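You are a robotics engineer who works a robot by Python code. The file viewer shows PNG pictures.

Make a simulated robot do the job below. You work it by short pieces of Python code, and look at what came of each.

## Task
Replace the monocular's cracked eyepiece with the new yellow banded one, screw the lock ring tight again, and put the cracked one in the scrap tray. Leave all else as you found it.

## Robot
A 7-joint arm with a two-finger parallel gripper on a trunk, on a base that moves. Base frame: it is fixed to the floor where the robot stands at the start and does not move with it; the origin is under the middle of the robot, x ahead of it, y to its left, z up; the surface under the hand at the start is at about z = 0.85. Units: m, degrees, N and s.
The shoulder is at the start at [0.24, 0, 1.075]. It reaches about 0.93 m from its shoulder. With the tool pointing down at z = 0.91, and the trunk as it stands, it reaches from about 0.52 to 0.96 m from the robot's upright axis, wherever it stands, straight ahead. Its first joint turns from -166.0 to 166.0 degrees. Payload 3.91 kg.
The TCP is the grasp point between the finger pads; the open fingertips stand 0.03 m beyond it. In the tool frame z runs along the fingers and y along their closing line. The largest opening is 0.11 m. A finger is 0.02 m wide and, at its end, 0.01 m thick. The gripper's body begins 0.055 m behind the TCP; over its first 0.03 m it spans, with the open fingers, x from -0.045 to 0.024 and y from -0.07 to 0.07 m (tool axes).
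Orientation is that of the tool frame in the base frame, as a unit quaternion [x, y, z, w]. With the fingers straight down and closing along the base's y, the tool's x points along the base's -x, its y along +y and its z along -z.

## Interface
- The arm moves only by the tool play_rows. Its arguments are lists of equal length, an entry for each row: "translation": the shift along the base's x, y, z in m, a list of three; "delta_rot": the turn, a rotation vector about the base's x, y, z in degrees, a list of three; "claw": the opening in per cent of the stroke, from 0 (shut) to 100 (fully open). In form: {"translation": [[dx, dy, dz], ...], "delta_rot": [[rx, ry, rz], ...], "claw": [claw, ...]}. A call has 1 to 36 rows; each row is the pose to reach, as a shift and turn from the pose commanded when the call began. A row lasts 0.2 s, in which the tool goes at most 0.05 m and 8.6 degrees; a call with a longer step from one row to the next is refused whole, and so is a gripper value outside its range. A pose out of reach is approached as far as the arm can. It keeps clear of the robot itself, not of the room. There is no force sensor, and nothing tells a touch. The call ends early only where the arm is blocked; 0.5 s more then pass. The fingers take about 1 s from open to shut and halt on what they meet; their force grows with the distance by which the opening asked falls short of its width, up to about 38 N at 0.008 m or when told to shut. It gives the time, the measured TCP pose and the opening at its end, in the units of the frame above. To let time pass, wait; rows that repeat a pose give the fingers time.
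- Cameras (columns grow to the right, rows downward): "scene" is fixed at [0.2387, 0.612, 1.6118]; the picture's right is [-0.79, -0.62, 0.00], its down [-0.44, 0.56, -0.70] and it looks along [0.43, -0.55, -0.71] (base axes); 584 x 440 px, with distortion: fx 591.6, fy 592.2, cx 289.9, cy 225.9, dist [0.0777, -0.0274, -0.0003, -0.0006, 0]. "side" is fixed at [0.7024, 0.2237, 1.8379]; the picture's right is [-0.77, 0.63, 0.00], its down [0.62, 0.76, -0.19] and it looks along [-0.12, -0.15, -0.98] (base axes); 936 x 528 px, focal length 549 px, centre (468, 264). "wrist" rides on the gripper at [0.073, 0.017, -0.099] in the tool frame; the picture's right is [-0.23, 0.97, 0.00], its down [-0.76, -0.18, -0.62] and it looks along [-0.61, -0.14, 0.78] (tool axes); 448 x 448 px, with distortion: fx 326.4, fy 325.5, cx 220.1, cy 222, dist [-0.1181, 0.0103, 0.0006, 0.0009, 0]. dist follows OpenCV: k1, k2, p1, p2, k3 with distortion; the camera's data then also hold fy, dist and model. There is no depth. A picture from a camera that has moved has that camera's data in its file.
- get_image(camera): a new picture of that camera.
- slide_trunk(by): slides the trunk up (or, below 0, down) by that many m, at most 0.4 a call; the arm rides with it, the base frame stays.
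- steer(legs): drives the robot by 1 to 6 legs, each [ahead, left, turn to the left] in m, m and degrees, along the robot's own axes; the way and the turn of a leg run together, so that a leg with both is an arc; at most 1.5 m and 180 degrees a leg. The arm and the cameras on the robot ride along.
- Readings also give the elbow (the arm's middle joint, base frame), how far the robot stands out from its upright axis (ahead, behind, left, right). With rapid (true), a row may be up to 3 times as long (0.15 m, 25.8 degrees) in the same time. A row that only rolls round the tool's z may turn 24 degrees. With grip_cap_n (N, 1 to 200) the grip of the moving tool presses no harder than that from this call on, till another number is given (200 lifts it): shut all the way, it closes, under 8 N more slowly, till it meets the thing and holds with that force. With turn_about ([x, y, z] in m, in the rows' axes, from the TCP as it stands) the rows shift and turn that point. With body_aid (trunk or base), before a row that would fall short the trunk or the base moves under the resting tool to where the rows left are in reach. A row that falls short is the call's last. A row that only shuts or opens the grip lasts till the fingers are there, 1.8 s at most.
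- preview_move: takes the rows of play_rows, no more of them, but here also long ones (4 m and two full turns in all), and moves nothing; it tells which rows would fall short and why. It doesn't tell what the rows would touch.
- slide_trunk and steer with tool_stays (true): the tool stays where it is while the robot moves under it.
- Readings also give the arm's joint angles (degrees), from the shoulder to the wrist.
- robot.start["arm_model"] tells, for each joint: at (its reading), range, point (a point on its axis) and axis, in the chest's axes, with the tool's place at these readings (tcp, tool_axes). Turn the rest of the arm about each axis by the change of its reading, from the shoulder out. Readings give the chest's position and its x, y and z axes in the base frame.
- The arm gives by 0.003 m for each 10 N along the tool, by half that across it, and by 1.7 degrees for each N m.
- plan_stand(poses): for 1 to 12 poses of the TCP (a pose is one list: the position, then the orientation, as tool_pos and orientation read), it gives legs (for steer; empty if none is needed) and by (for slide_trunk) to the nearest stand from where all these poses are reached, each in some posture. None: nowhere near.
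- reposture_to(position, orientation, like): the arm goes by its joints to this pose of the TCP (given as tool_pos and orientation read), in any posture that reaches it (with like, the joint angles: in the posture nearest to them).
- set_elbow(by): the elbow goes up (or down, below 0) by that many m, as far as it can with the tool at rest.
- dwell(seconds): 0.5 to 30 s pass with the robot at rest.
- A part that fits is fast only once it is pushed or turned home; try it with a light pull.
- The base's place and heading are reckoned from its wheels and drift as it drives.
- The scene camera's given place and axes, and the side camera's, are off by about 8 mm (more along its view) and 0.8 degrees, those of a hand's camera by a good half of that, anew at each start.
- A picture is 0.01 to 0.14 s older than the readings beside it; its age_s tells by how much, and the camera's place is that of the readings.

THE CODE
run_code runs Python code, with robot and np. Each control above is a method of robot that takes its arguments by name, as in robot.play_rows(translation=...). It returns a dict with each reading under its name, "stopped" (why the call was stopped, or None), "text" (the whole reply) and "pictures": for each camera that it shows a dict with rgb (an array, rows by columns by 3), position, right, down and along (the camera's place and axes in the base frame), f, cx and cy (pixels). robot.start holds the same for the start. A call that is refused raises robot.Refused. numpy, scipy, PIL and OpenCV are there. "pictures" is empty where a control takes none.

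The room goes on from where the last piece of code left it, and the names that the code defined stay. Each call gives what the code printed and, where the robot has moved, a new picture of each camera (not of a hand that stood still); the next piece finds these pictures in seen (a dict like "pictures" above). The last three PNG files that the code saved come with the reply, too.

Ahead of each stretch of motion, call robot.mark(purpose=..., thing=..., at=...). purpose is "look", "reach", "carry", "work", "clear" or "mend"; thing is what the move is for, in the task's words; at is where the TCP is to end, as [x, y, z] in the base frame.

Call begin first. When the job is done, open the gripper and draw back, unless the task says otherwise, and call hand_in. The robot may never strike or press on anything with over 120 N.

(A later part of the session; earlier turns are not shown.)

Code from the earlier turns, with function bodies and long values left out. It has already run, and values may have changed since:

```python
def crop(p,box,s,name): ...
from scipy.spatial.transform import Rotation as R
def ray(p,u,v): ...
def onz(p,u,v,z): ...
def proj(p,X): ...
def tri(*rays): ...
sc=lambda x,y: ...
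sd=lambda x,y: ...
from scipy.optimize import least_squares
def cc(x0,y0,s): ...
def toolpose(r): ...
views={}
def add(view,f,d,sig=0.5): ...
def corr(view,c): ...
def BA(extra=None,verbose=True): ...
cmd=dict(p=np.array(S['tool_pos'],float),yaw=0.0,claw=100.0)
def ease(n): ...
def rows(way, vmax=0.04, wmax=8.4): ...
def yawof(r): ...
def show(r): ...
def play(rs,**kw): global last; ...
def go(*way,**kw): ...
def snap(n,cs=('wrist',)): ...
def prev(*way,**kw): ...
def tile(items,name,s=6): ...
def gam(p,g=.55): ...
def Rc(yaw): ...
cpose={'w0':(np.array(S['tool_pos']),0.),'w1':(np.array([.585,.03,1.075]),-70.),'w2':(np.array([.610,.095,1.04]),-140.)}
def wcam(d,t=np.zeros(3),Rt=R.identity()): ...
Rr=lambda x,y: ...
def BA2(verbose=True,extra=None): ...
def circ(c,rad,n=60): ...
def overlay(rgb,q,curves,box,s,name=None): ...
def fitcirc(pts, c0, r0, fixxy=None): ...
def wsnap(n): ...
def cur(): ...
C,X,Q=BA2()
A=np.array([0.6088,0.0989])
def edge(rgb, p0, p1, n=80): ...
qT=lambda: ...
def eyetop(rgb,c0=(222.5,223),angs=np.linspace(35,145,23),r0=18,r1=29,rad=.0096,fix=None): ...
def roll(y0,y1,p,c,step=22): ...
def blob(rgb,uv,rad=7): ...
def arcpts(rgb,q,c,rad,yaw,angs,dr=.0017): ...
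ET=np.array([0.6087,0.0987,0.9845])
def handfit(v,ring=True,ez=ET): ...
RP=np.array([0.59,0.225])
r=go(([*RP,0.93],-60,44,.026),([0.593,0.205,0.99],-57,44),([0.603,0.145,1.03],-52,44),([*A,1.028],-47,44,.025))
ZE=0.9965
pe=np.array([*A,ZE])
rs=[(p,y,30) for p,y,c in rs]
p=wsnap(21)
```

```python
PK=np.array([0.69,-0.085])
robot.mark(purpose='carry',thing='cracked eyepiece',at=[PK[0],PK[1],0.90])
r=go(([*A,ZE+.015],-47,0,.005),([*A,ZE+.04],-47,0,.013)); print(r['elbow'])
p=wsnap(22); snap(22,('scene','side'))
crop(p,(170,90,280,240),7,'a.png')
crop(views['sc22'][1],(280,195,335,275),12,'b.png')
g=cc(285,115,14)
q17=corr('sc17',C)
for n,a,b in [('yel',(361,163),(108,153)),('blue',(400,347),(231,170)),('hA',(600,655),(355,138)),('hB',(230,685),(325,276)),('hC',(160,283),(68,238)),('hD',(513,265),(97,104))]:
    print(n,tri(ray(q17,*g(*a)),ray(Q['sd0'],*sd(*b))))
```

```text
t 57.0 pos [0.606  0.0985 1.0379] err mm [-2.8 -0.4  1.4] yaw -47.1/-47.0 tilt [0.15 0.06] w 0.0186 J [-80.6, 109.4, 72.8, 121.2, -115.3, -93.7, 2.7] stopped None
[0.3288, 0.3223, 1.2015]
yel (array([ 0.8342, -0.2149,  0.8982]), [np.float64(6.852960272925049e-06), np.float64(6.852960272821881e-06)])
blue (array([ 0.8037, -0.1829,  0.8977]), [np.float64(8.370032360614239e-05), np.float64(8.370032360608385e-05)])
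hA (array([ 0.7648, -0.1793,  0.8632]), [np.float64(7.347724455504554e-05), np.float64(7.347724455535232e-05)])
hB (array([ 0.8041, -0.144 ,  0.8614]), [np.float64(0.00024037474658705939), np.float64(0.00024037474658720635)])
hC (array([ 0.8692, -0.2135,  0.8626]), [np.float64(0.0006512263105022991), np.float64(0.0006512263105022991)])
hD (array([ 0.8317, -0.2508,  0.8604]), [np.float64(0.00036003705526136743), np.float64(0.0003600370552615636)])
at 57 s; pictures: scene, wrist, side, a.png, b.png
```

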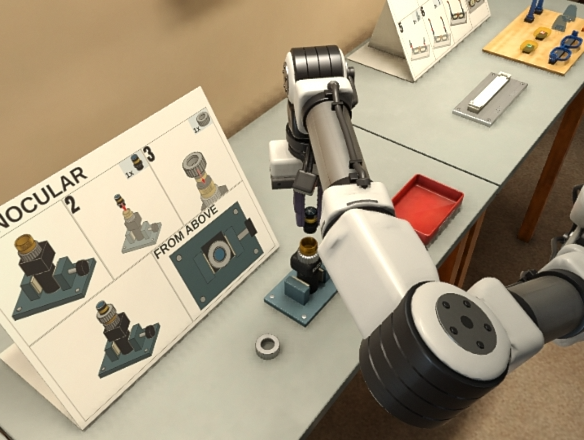

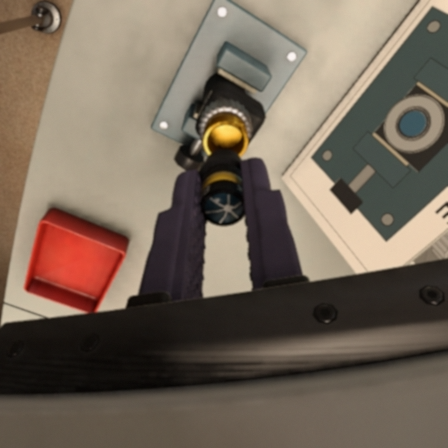

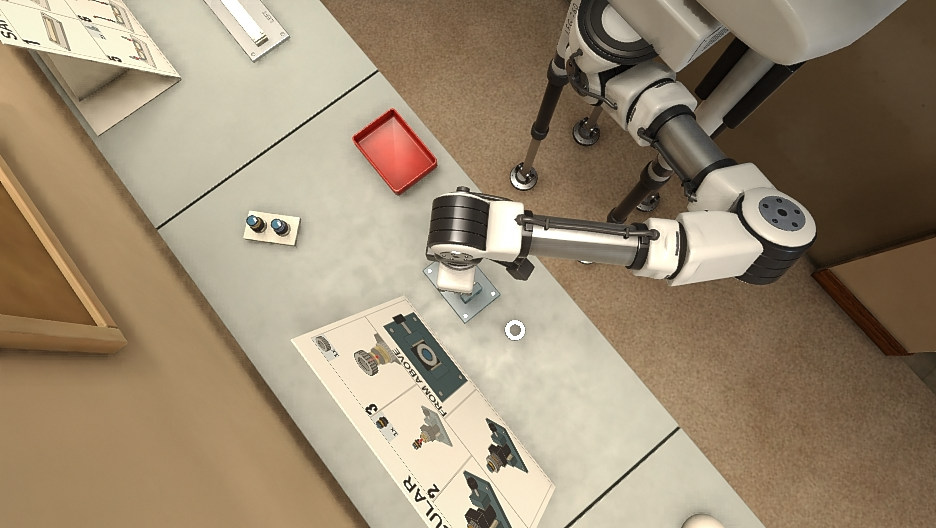

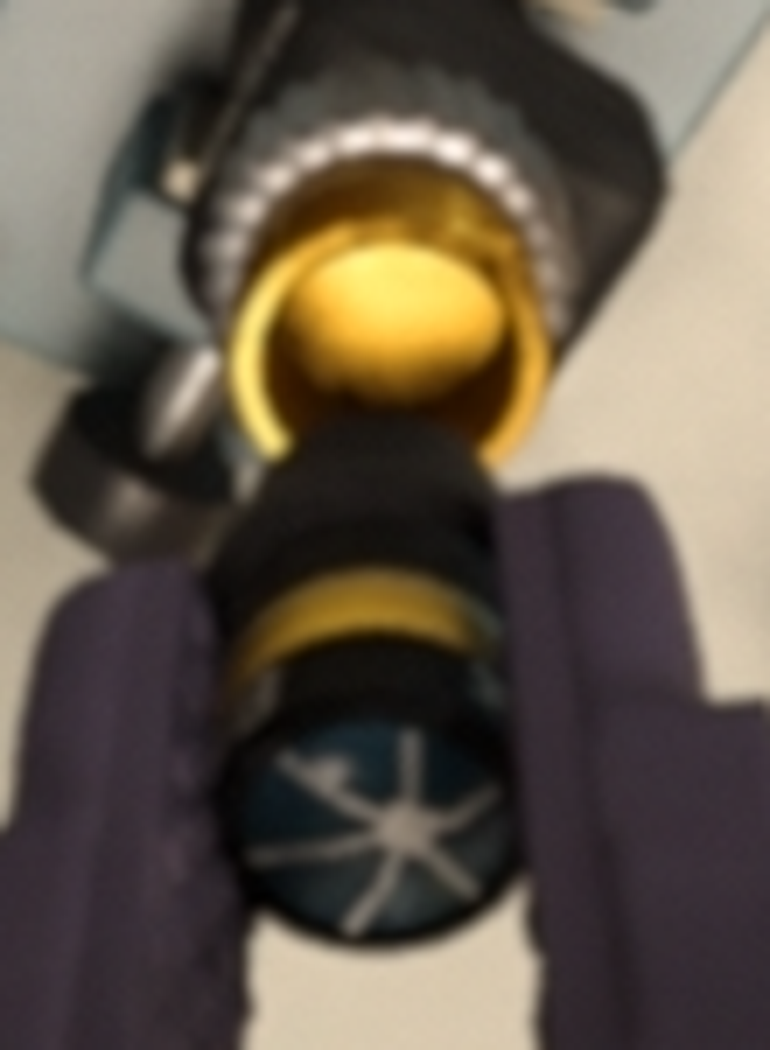

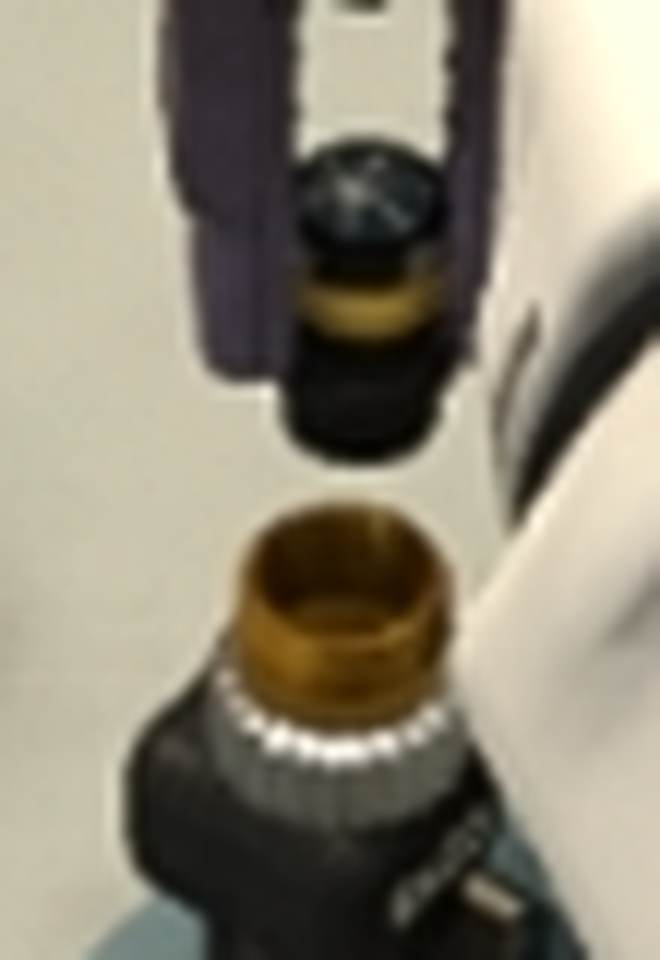

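```python
PK=np.array([0.68,-0.09])
robot.mark(purpose='carry',thing='cracked eyepiece',at=[PK[0],PK[1],0.896])
r=go(([0.622,0.06,1.035],-47,0,.021),([0.668,-0.06,0.985],-47,0),([*PK,0.94],-47,0,.03),([*PK,0.908],-47,0,.016),([*PK,0.8955],-47,0,.0042)); print(r['elbow'])
p=wsnap(23); snap(23,('scene','side'))
tile([(views['w22'][1],(170,110,280,240)),(views['w23'][1],(170,110,280,240))],'a.png',7)
```

```text
t 59.8 pos [ 0.6789 -0.0884  0.8967] err mm [-1.1  1.6  1.2] yaw -47.1/-47.0 tilt [ 0.36 -0.03] w 0.0186 J [-45.8, 102.3, 93.5, 114.7, -99.5, -81.7, -20.8] stopped None
[0.5082, 0.2287, 1.1495]
at 60 s; pictures: scene, wrist, side, a.png
```

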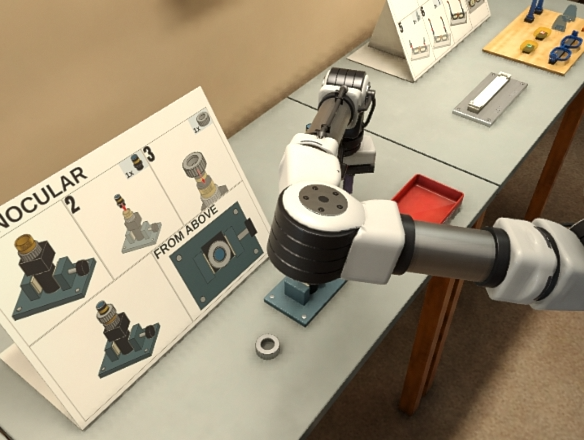

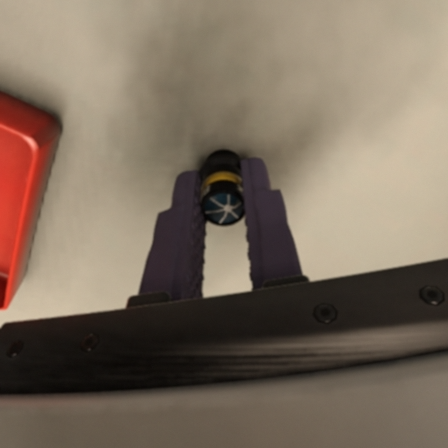

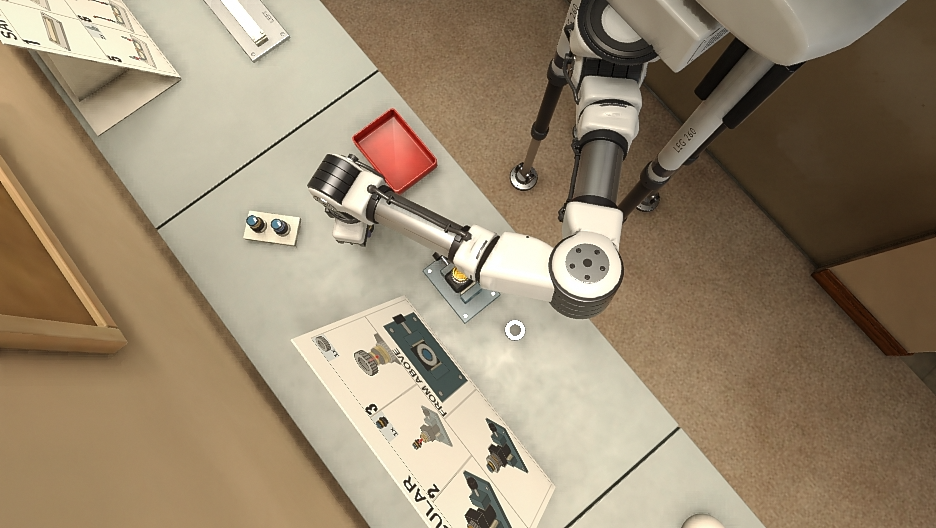

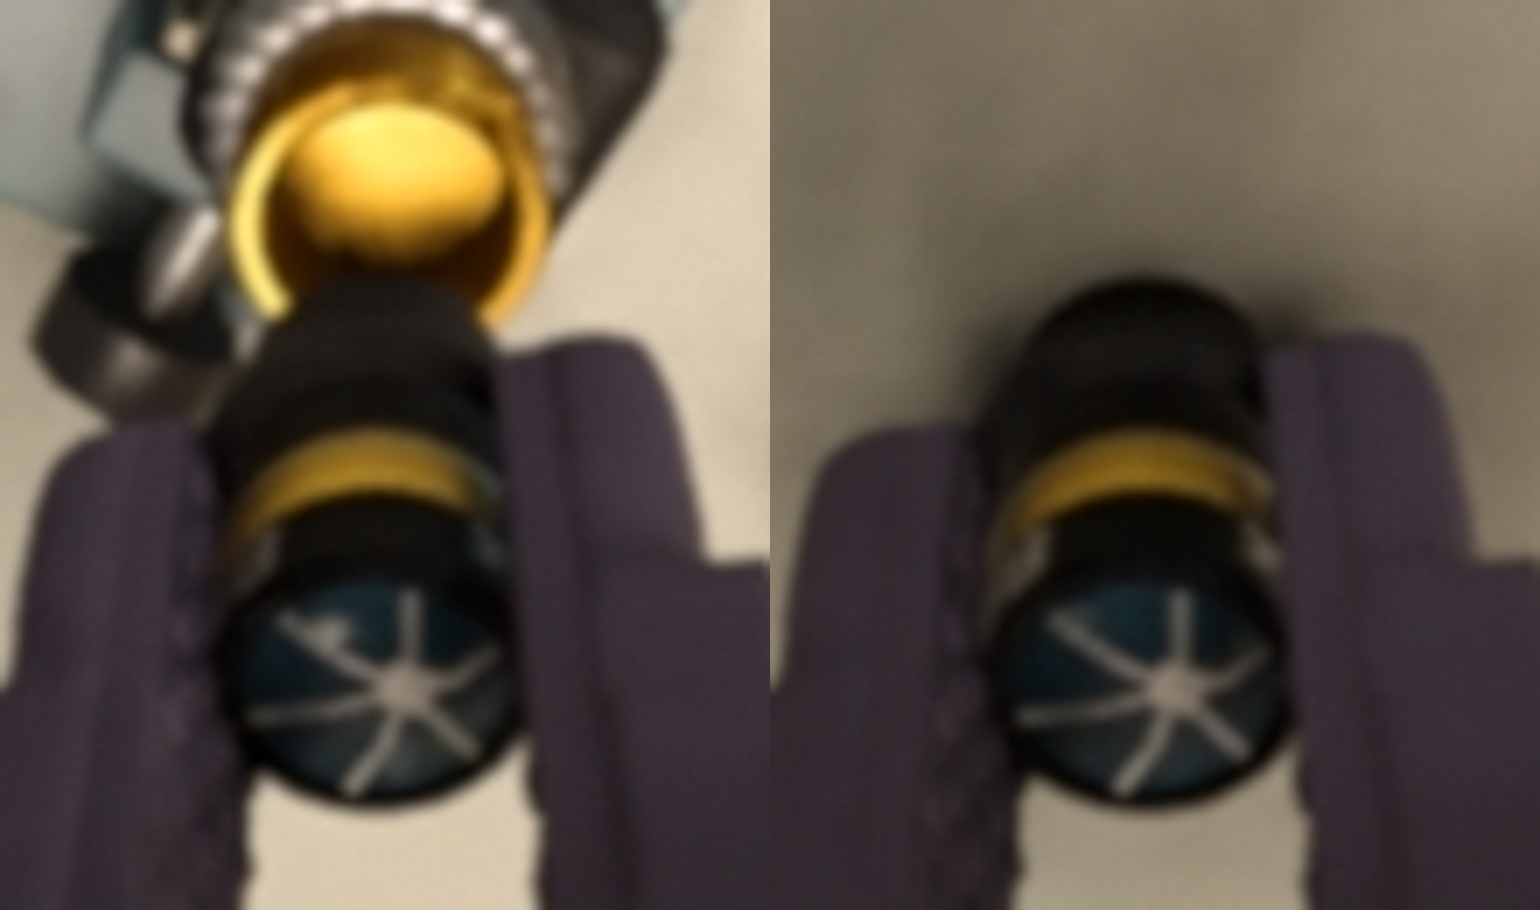

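```python
robot.mark(purpose='clear',thing='cracked eyepiece',at=[PK[0],PK[1],0.93])
play([(cmd['p'].copy(),-47,32)])
p=wsnap(24)
Y=np.array([0.8342,-0.2149])
robot.mark(purpose='reach',thing='new yellow banded eyepiece',at=[Y[0],Y[1],0.91])
r=go(([*PK,0.93],-47,32,.018),([0.705,-0.11,0.958],-47,32,.045),([0.81,-0.195,0.962],-47,32),([*Y,0.945],-47,32,.02)); print(r['elbow'])
p=wsnap(25); snap(25,('scene','side'))
tile([(views['w23'][1],(170,110,280,240)),(views['w24'][1],(170,110,280,240))],'a.png',7)
crop(p,(160,40,300,220),6,'b.png')
```

```text
t 60.5 pos [ 0.6782 -0.0889  0.8952] err mm [-1.8  1.1 -0.3] yaw -46.9/-47.0 tilt [-0.14 -0.32] w 0.0358 J [-45.9, 102.0, 93.6, 114.5, -99.7, -81.6, -20.5] stopped None
t 62.8 pos [ 0.8324 -0.2145  0.9455] err mm [-1.8  0.4  0.5] yaw -47.1/-47.0 tilt [0.05 0.1 ] w 0.0358 J [-14.3, 101.9, 95.3, 68.2, -102.9, -89.7, -6.3] stopped None
[0.5913, 0.0517, 1.1464]
at 63 s; pictures: scene, wrist, side, a.png, b.png
```

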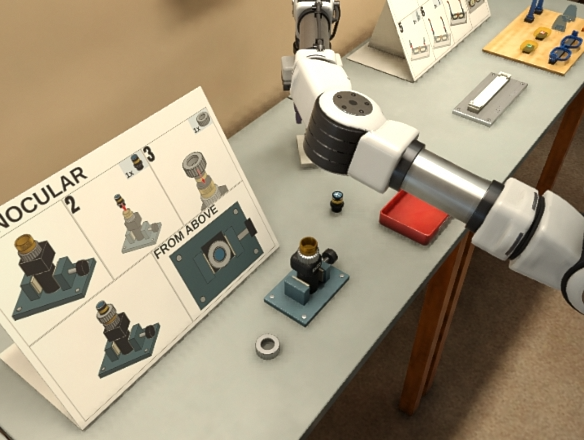

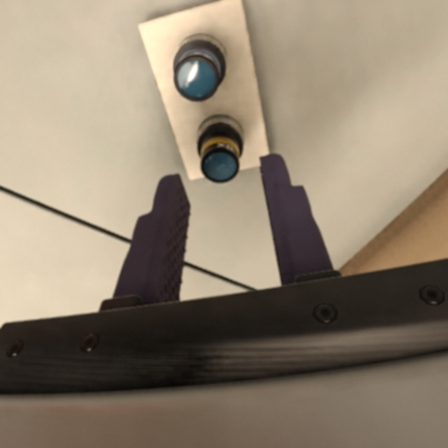

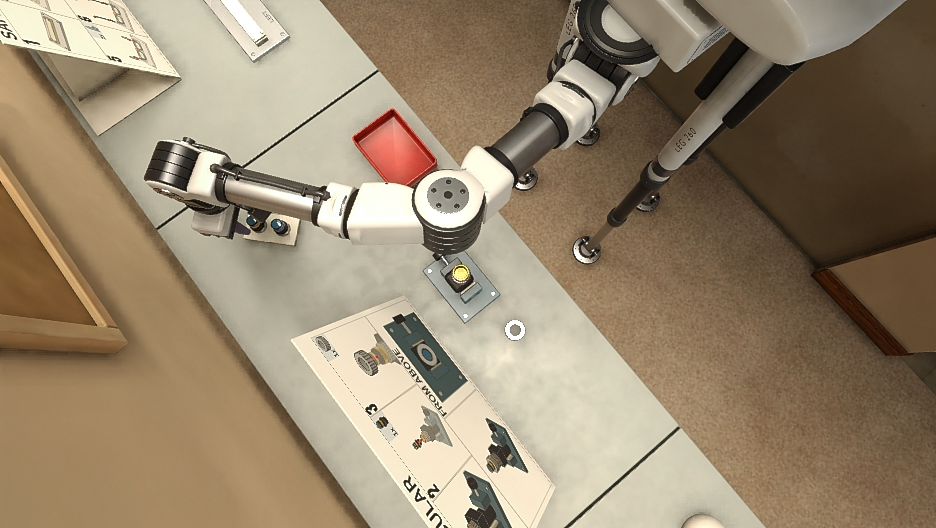

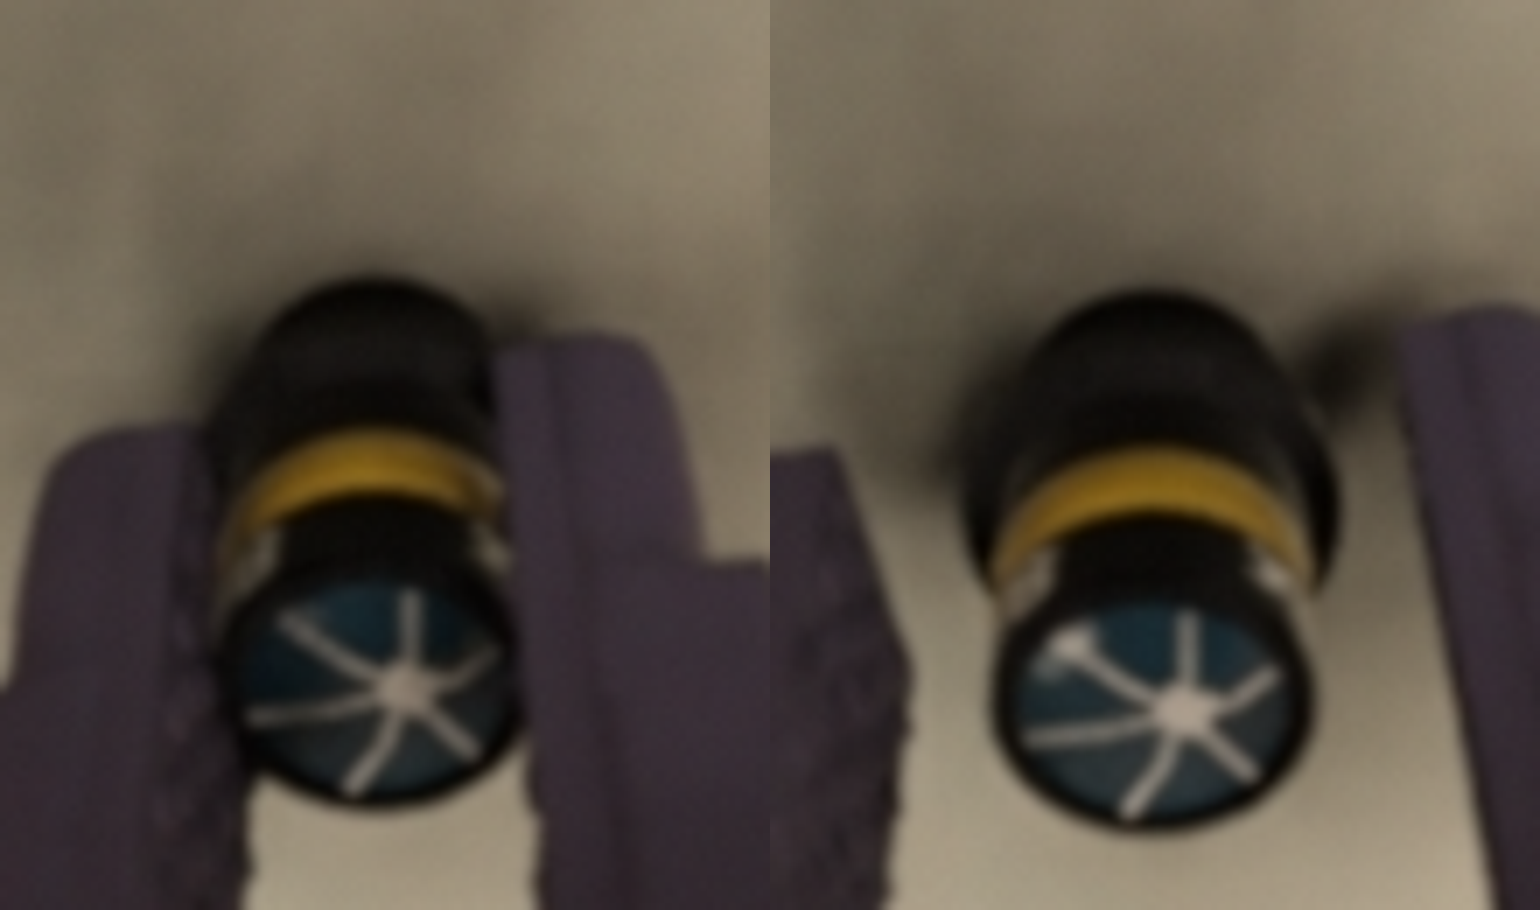

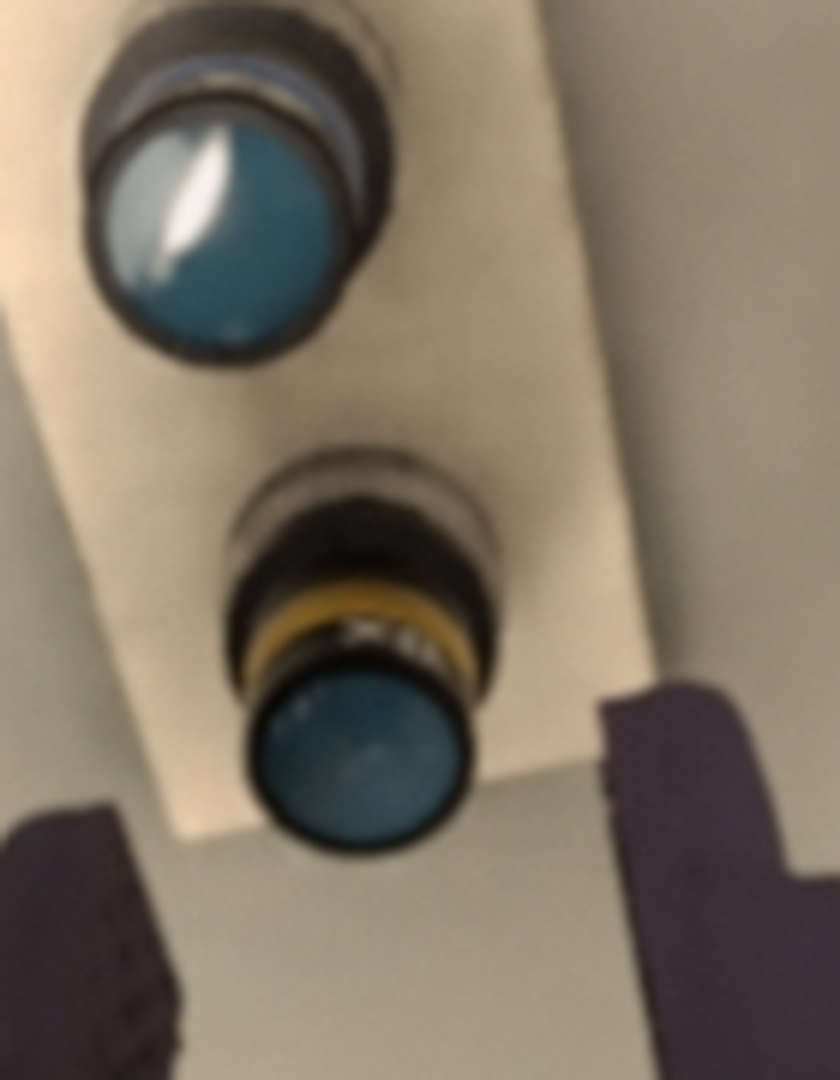

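```python
def topfit(rgb,c0,angs,rad=.0096,z=None,dr=.002,q=None,yaw=0):
    q=qT() if q is None else q; c=np.array(c0,float)
    for it in range(3):
        E=arcpts(rgb,q,c,rad,yaw,angs,dr)
        if z is None: c=least_squares(lambda x:[np.linalg.norm(onz(q,*uv,x[2])[:2]-x[:2])-rad for uv in E],c,x_scale=.001).x
        else:
            c[:2]=least_squares(lambda x:[np.linalg.norm(onz(q,*uv,z)[:2]-x)-rad for uv in E],c[:2],x_scale=.001).x; c[2]=z
    e=[np.linalg.norm(onz(q,*uv,c[2])[:2]-c[:2])-rad for uv in E]
    return c,1000*np.std(e)
angs=np.linspace(-100,100,41)
print('old w19',topfit(views['w19'][1]['rgb'],[.001,0,-.0438],np.linspace(-85,85,41)))
print('old w20',topfit(views['w20'][1]['rgb'],[.001,0,-.012],np.linspace(-85,85,41)))
print('old w24',topfit(views['w24'][1]['rgb'],[.001,0,-.010],np.linspace(-85,85,41)))
c0=onz(qT(),220,165,-.047); print(c0)
print('yel',topfit(views['w25'][1]['rgb'],c0,np.linspace(-85,85,41)))
for z in(-.045,-.047,-.049): print('yel',topfit(views['w25'][1]['rgb'],c0,np.linspace(-85,85,41),z=z))
c1=onz(qT(),197,78,-.047); print('blue',topfit(views['w25'][1]['rgb'],c1,np.linspace(-85,70,41)))
q=cur(); gg=cc(160,40,6)
for n,a,b,c_ in [('yel',(361,163),(108,153),(361,755)),('blue',(400,347),(231,170),(222,232))]:
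    print(n,tri(ray(q17,*g(*a)),ray(Q['sd0'],*sd(*b)),ray(q,*gg(*c_))))
```

```text
old w19 (array([-0.0005,  0.0003, -0.0406]), np.float64(0.032933627227170324))
old w20 (array([ 0.0001,  0.0004, -0.011 ]), np.float64(0.03458846580425913))
old w24 (array([ 0.0009,  0.0003, -0.0089]), np.float64(0.04537506897810083))
[-0.0004 -0.0013 -0.047 ]
yel (array([-0.0013, -0.0013, -0.0443]), np.float64(0.026165238746991025))
yel (array([-0.0009, -0.0014, -0.045 ]), np.float64(0.03140860491330693))
yel (array([ 0.0004, -0.0017, -0.047 ]), np.float64(0.06970708665280423))
yel (array([ 0.0016, -0.002 , -0.049 ]), np.float64(0.1142319524975201))
blue (array([-0.0475, -0.0001, -0.0354]), np.float64(0.17154885712811208))
yel (array([ 0.8337, -0.2152,  0.8982]), [np.float64(0.0005050460734199042), np.float64(0.0005123004714496387), np.float64(0.0010126618605665867)])
blue (array([ 0.8033, -0.183 ,  0.8979]), [np.float64(0.00029884941228736415), np.float64(0.0004947299122856336), np.float64(0.0007887480094523466)])
at 63 s; pictures: none, as the robot has not moved
```

```python
Y=np.array([0.8333,-0.2163]); py=np.array([*Y,0.9102])
robot.mark(purpose='reach',thing='new yellow banded eyepiece',at=list(map(float,py)))
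r=go((py,-47,32,.012)); print(r['elbow'])
p=wsnap(26)
print(topfit(p['rgb'],[0,0,-.012],np.linspace(-85,85,41)),topfit(p['rgb'],[0,0,-.012],np.linspace(-85,85,41),z=-.0125))
tile([(views['w20'][1],(170,110,280,240)),(views['w26'][1],(170,110,280,240))],'a.png',7)
```

```text
t 63.7 pos [ 0.8319 -0.2155  0.9091] err mm [-1.4  0.8 -1.1] yaw -47.0/-47.0 tilt [0.2  0.16] w 0.0358 J [-14.6, 98.8, 96.3, 69.7, -100.3, -87.2, -7.3] stopped None
[0.593, 0.0569, 1.1229]
(array([-0.0019,  0.0002, -0.0075]), np.float64(0.04795479931760115)) (array([ 0.0022, -0.0006, -0.0125]), np.float64(0.16440360800192405))
at 64 s; pictures: scene, wrist, side, a.png
```

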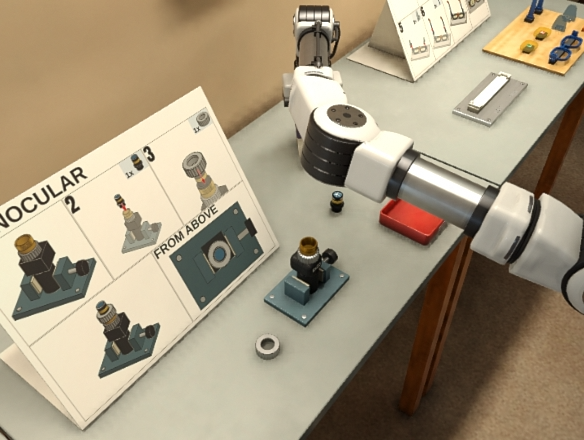

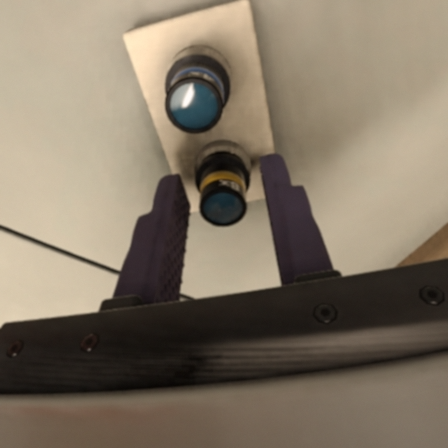

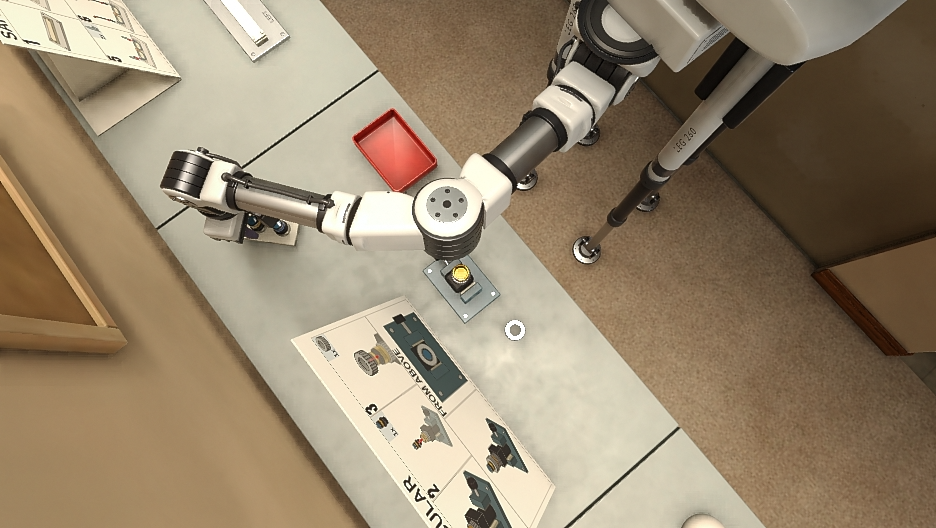

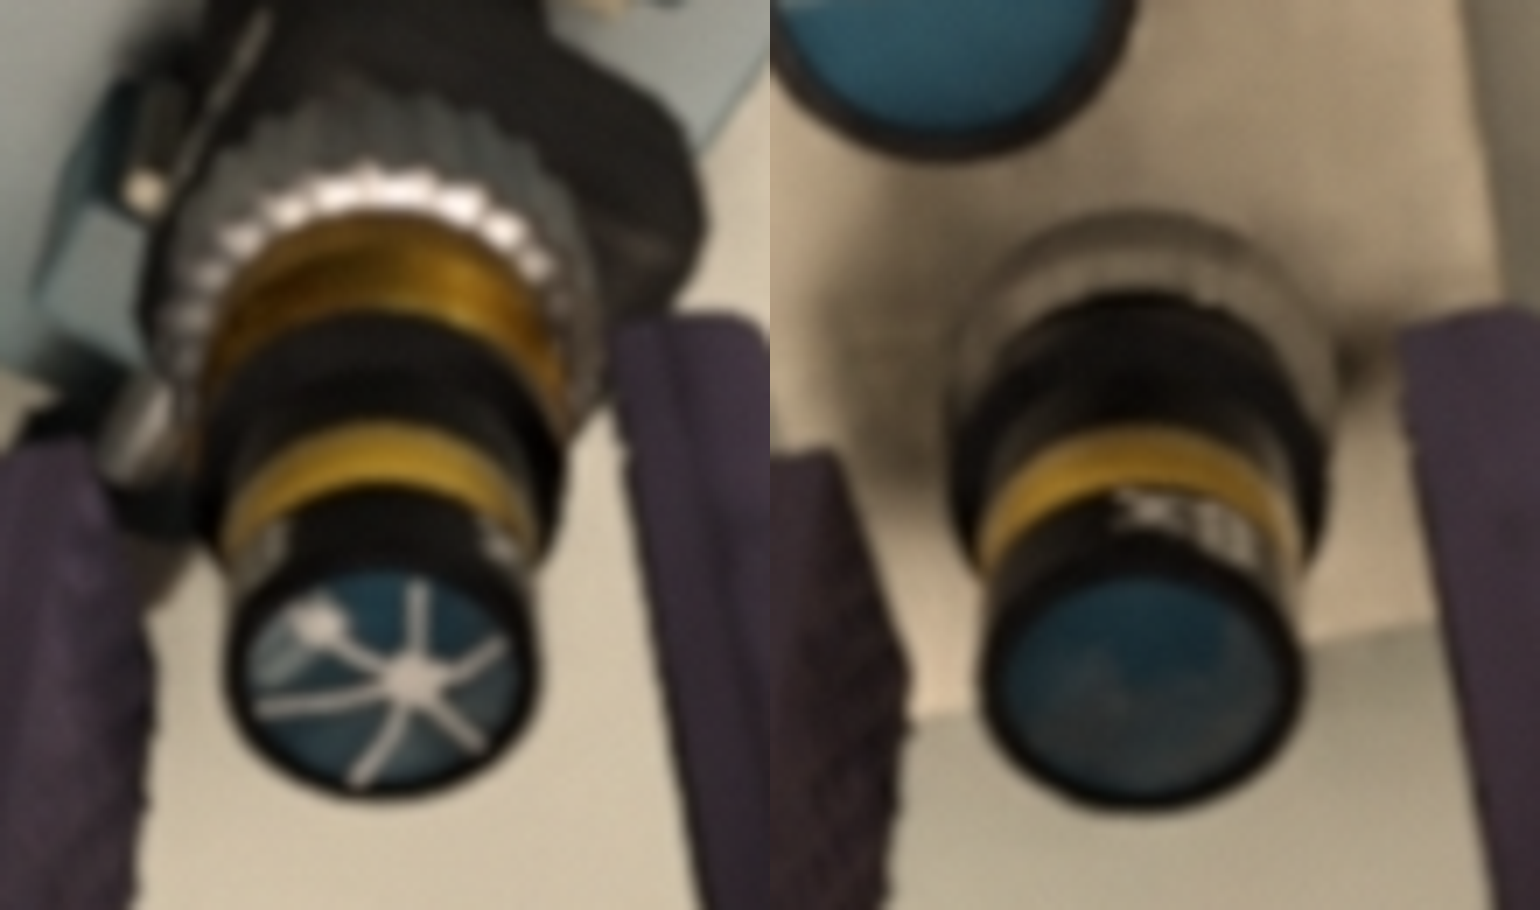

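```python
py=np.array([*Y,0.9115])
play([(py,-47,32),(py,-47,0)],grip_cap_n=25)
p=wsnap(27)
if abs(last['width']-.0186)<.0012:
    robot.mark(purpose='carry',thing='new yellow banded eyepiece',at=[A[0],A[1],ZE])
    r=go(([*Y,0.926],-47,0,.005),([*Y,0.955],-47,0,.015)); print(r['elbow'])
    p=wsnap(28)
    tile([(views['w23'][1],(170,110,280,240)),(views['w28'][1],(170,110,280,240))],'a.png',7)
```

```text
t 65.2 pos [ 0.8311 -0.215   0.9107] err mm [-2.2  1.3 -0.8] yaw -47.0/-47.0 tilt [0.2  0.16] w 0.0188 J [-14.6, 98.9, 96.2, 69.7, -100.4, -87.4, -7.3] stopped None
t 66.6 pos [ 0.8328 -0.217   0.9554] err mm [-0.5 -0.7  0.4] yaw -47.0/-47.0 tilt [0.05 0.11] w 0.0188 J [-14.1, 101.9, 94.1, 68.0, -102.4, -90.7, -6.5] stopped None
[0.5927, 0.052, 1.1472]
at 67 s; pictures: scene, wrist, side, a.png
```

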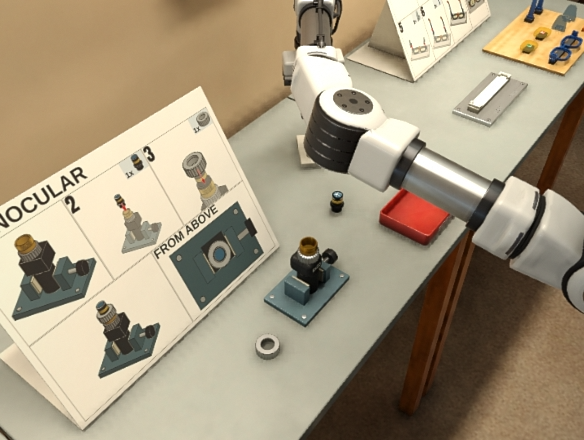

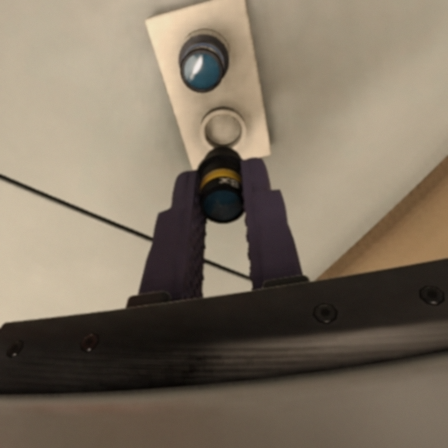

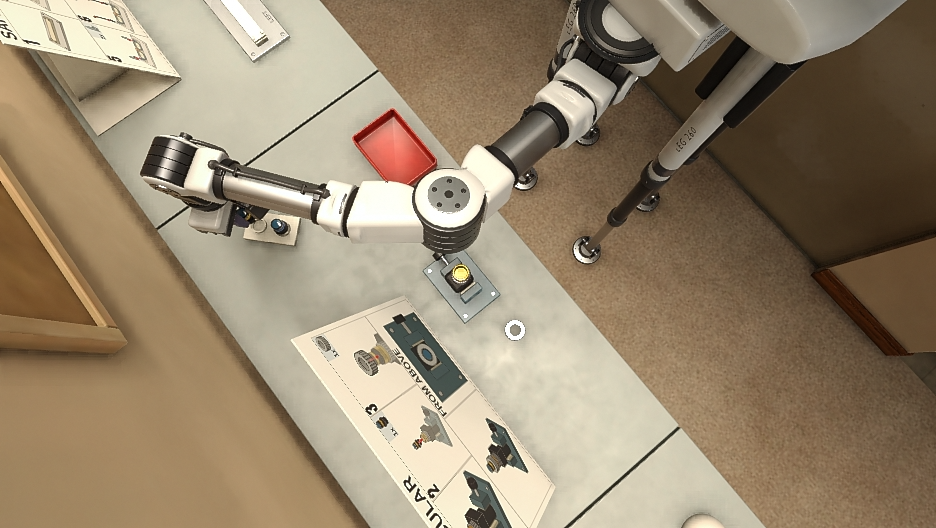

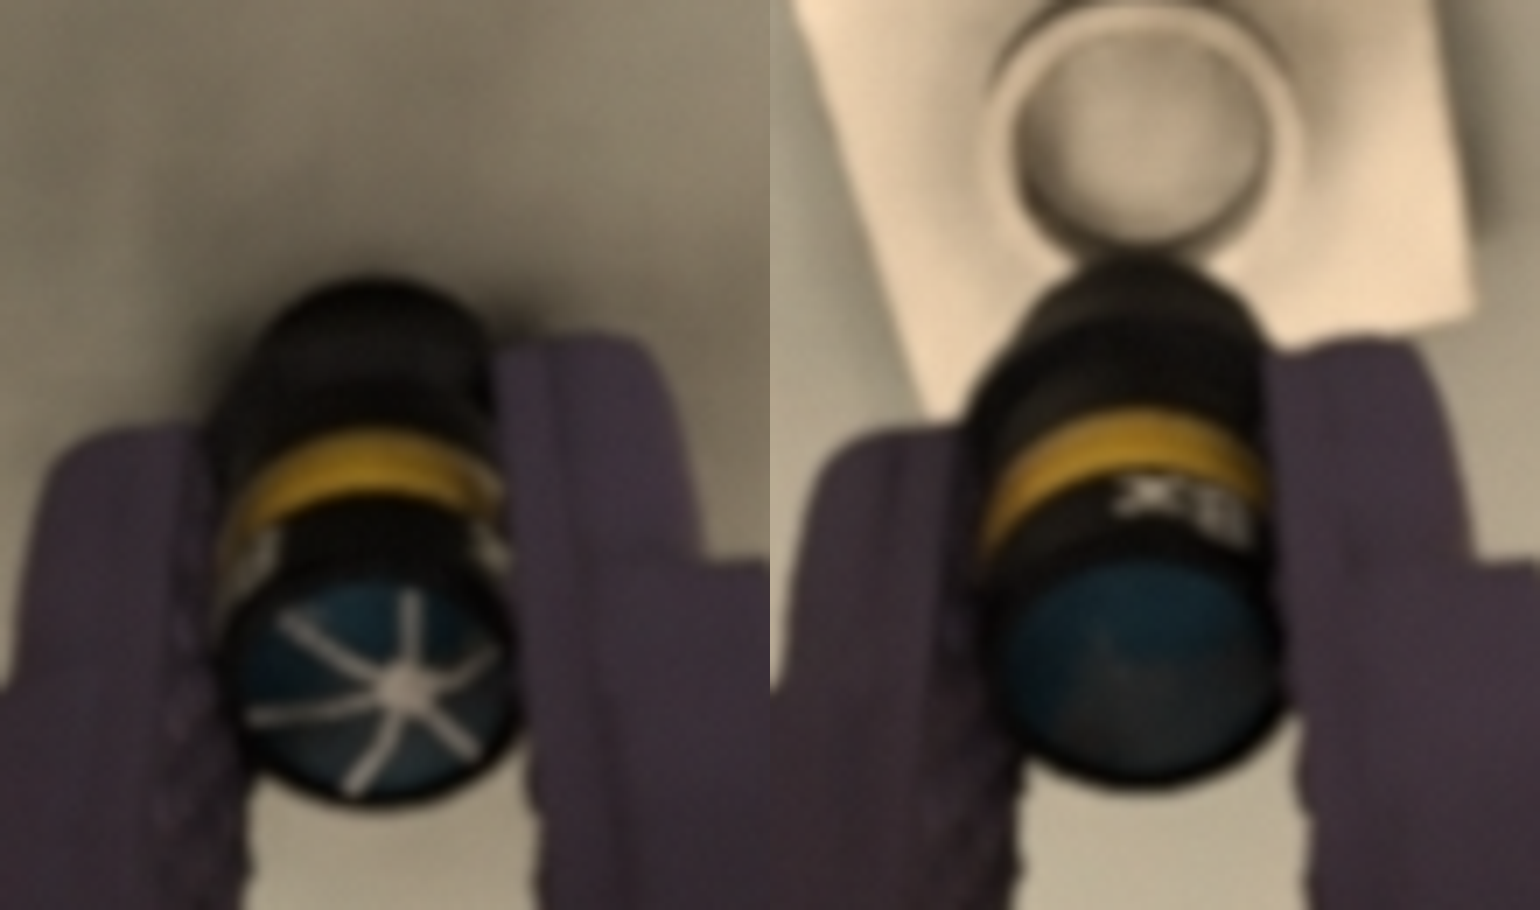

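```python
r=go(([0.815,-0.19,0.99],-47,0,.025),([0.74,-0.085,1.03],-47,0,.045),([0.635,0.062,1.04],-47,0,.045),([*A,1.03],-47,0,.024),([*A,1.014],-47,0,.008)); print(r['elbow'])
p=wsnap(29); snap(29,('scene',))
crop(p,(170,100,280,240),8,'a.png')
crop(views['sc29'][1],(280,205,335,275),14,'b.png')
```

```text
t 70.0 pos [0.6068 0.0985 1.016 ] err mm [-2.  -0.4  2. ] yaw -47.0/-47.0 tilt [0.2  0.16] w 0.0188 J [-79.5, 104.4, 73.8, 122.8, -110.7, -95.3, 0.7] stopped None
[0.3382, 0.3349, 1.174]
at 70 s; pictures: scene, wrist, side, a.png, b.png
```

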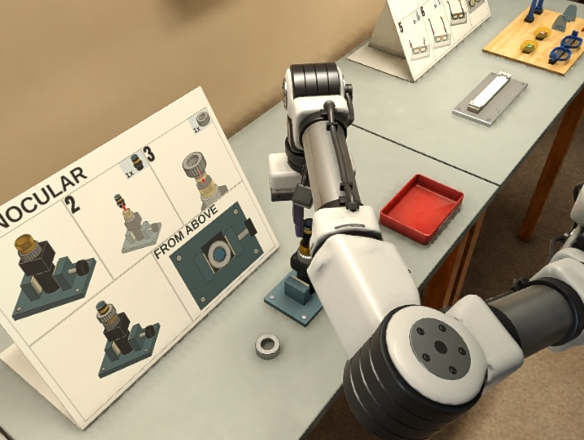

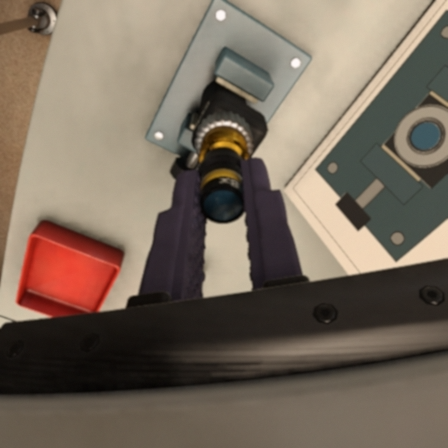

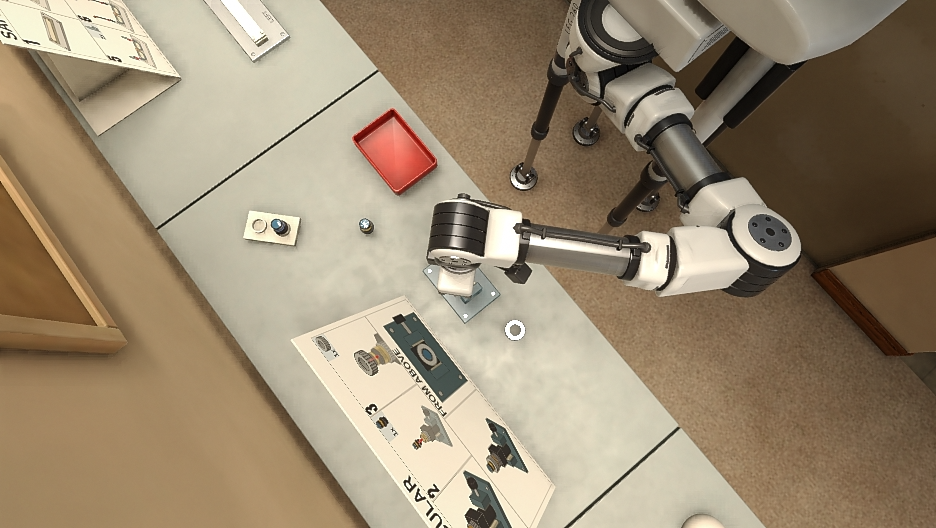

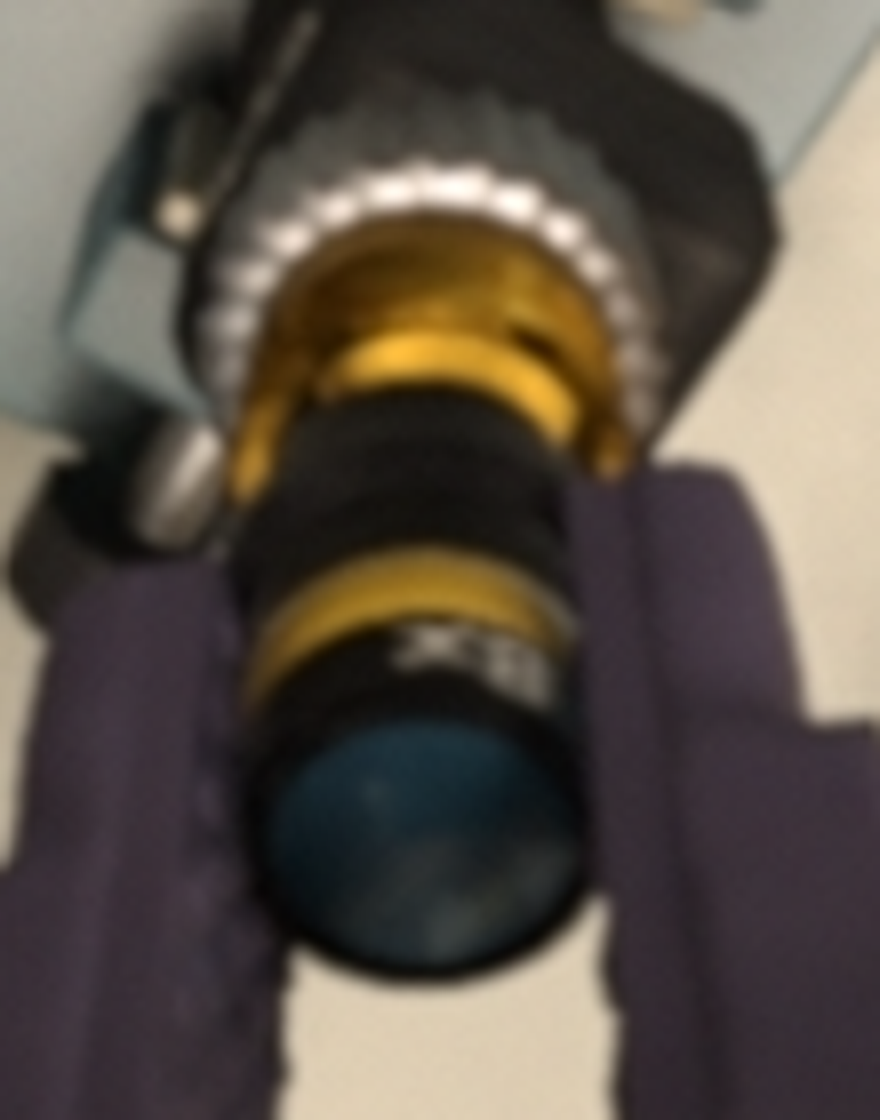

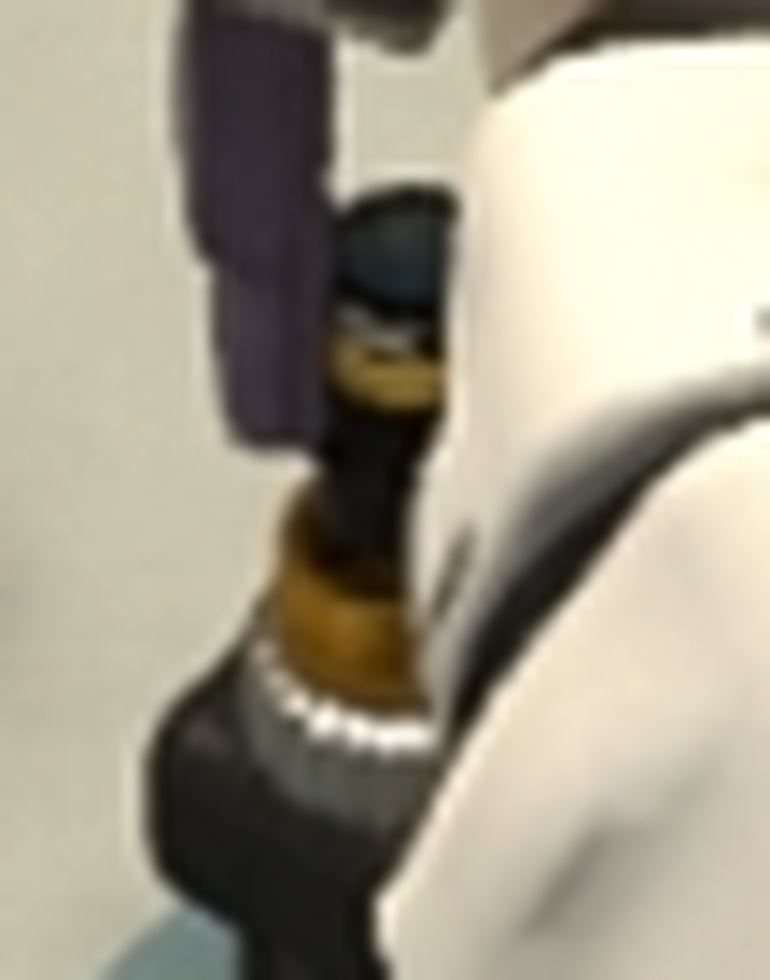

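```python
f22=cc(170,90,7); f29=cc(170,100,8); fs=cc(280,195,12)
def screwfit(v,extra=None,n=0,x0=()):
    rgb=views[v][1]['rgb']; p0,yaw=cpose[v]
    mk=lambda x: wcam(C['wrist'],p0+x[:3],R.from_rotvec(x[3:6])*Rc(yaw))
    q=mk(np.zeros(6)); B=[]
    for nn in ('sA','sB','sC','sD'):
        b=blob(rgb,proj(q,X[nn])[0])
        if b is not None: B.append((X[nn],b))
    def res(x):
        q=mk(x); r=[]
        for Xn,b in B: r+=list((proj(q,Xn)[0]-b)/.3)
        if extra: r+=list(extra(q,x[6:]))
        return np.r_[r,x[3:6]/np.radians(.2),x[:3]/.0015]
    x=least_squares(res,np.r_[np.zeros(6),x0],x_scale=.001).x
    print(v,len(B),'dev',(1000*x[:3]).round(2),np.degrees(x[3:6]).round(2),x[6:]); return mk(x),x
# sleeve rim from the scene camera (outer outline)
qs=corr('sc22',C)
pts=[fs(*u) for u in [(348,500),(237,582),(455,585),(270,525),(425,525)]]
s=least_squares(lambda x:[np.linalg.norm(onz(qs,*u,x[0])[:2]-ET[:2])-x[1] for u in pts],[.96,.013],x_scale=.001); print('scene rim',s.x,s.fun)
inn=[f22(*u) for u in [(263,372),(516,372),(390,243),(300,275),(480,272),(278,428)]]
out=[f22(*u) for u in [(229,372),(551,372),(250,445),(525,440)]]
q22,x=screwfit('w22',lambda q,y:[(np.linalg.norm(onz(q,*u,y[0])[:2]-ET[:2])-y[1])/.0002 for u in inn]+[(np.linalg.norm(onz(q,*u,y[0])[:2]-ET[:2])-y[2])/.0002 for u in out],x0=[.96,.0104,.013])
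q29,x29=screwfit('w29')
for v in('w19','w20','w21'): screwfit(v)
# barrel's lower edge in the tool frame
for v,c in (('w23',[.001,0,-.047]),('w24',[.002,0,-.045]),('w28',[-.001,0,-.047]),('w29',[-.001,0,-.047])):
    for rb in (.0096,.010):
        print(v,rb,topfit(views[v][1]['rgb'],c,np.linspace(145,205,21),rad=rb,z=c[2]))
```

```text
scene rim [0.9584 0.0137] [ 0.0002 -0.0007  0.0008 -0.0009  0.0007]
w22 3 dev [-2.23  0.18  0.72] [ 0.16 -0.1  -0.02] [0.9586 0.0109 0.0137]
w29 3 dev [-1.15  1.55  1.36] [ 0.03  0.06 -0.03] []
w19 3 dev [-1.49  1.44 -0.4 ] [ 0.05  0.08 -0.04] []
w20 3 dev [-1.28  1.63  0.97] [ 0.    0.07 -0.02] []
w21 3 dev [-1.28  1.46  0.37] [-0.01  0.07 -0.  ] []
w23 0.0096 (array([ 0.0006,  0.0001, -0.047 ]), np.float64(0.031068386687626237))
w23 0.01 (array([ 0.0011,  0.    , -0.047 ]), np.float64(0.03573494855379452))
w24 0.0096 (array([ 0.0008,  0.0004, -0.045 ]), np.float64(0.024713234196417806))
w24 0.01 (array([ 0.0012,  0.0004, -0.045 ]), np.float64(0.023346938987217028))
w28 0.0096 (array([-0.0019,  0.0014, -0.047 ]), np.float64(0.7913891917013981))
w28 0.01 (array([-0.0014,  0.0008, -0.047 ]), np.float64(0.8370470682970561))
w29 0.0096 (array([-0.0014, -0.0017, -0.047 ]), np.float64(0.7168797412772906))
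w29 0.01 (array([-0.0015, -0.0023, -0.047 ]), np.float64(0.933746888304769))
at 70 s; pictures: none, as the robot has not moved
```

```python
def fit_fixed(q,uvs,z,rad,c0):
    s=least_squares(lambda x:[np.linalg.norm(onz(q,*uv,z)[:2]-x)-rad for uv in uvs],c0,x_scale=.001); return s.x,1000*np.abs(s.fun).max()
rgb=views['w29'][1]['rgb']
def vedge(rgb,u,v,h=3): return edge(rgb,(u,v-h),(u,v+h))
bar=[vedge(rgb,*f29(*u)) for u in [(360,393),(390,385),(420,382),(450,383),(480,392),(510,408),(535,428)]]
rim=[vedge(rgb,*f29(*u),2) for u in [(350,350),(380,337),(420,332),(450,333),(480,337),(520,352),(550,372)]]
print(np.array(bar).round(1),np.array(rim).round(1))
cs,e=fit_fixed(q29,rim,.9586,.0108,ET[:2]); print('sleeve',cs,e)
for zb in(.967,.9684,.9698):
    cb,e=fit_fixed(q29,bar,zb,.0100,ET[:2]); print(zb,cb,e,'offset tool mm',1000*R.from_euler('z',47,degrees=True).apply([*(cb-cs),0]))
# the old one in the hand, the same way
rgb=views['w23'][1]['rgb']; fo=cc(170,110,7)
baro=[vedge(rgb,*fo(*u)) for u in [(290,315),(320,290),(350,278),(380,275),(410,279),(440,290),(470,315)]]
print('old in tool',fit_fixed(qT(),baro,-.047,.010,[0,0]),'new in tool',fit_fixed(qT(),bar,-.047,.010,[0,0]))
top=lambda v,c:topfit(views[v][1]['rgb'],c,np.linspace(-40,50,21),z=c[2])
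print(top('w23',[.001,0,-.0115]),top('w29',[-.001,0,-.0115]))
```

```text
[[214.5 147.6]
 [218.2 146.8]
 [222.  146.7]
 [225.8 146.8]
 [229.5 147.7]
 [233.2 149.3]
 [236.4 151.5]] [[213.2 143.2]
 [217.  141.9]
 [222.  141.2]
 [225.8 141.5]
 [229.5 141.8]
 [234.5 143.7]
 [238.2 146.1]]
sleeve [0.609 0.099] 0.2449247805622369
0.967 [0.6076 0.1001] 0.1263109236481017 offset tool mm [-1.79   -0.3146  0.    ]
0.9684 [0.6072 0.1007] 0.11863297451776382 offset tool mm [-2.4329 -0.1885  0.    ]
0.9698 [0.6069 0.1012] 0.11282806820550086 offset tool mm [-3.0759 -0.0623  0.    ]
old in tool (array([0.0011, 0.0001]), np.float64(0.0680844925671012)) new in tool (array([-0.0004, -0.0002]), np.float64(0.11860640376095723))
(array([ 0.0011, -0.0002, -0.0115]), np.float64(0.056079942896148205)) (array([-0.0004, -0.0002, -0.0115]), np.float64(0.03473310637617061))
at 70 s; pictures: none, as the robot has not moved
```

```python
A2=A+[.0013,-.001]
r=go(([*A2,1.0072],-47,0,.004))
p=wsnap(30); snap(30,('scene',))
q30,x30=screwfit('w30')
tile([(views['w29'][1],(180,110,270,190)),(views['w30'][1],(180,110,270,190))],'a.png',8)
cb,e=fit_fixed(q30,bar,cmd['p'][2]+x30[2]-.048,.0100,ET[:2]); print(cb,1000*R.from_euler('z',47,degrees=True).apply([*(cb-cs),0]))
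```

```text
t 70.8 pos [0.6085 0.0982 1.0075] err mm [-1.6  0.3  0.3] yaw -47.0/-47.0 tilt [0.05 0.11] w 0.0188 J [-79.2, 103.8, 74.8, 123.1, -109.8, -94.8, 0.4] stopped None
w30 3 dev [-1.36  1.59  0.6 ] [ 0.01  0.08 -0.02] []
[0.6085 0.0993] [-0.511  -0.1726  0.    ]
at 71 s; pictures: scene, wrist, side, a.png
```

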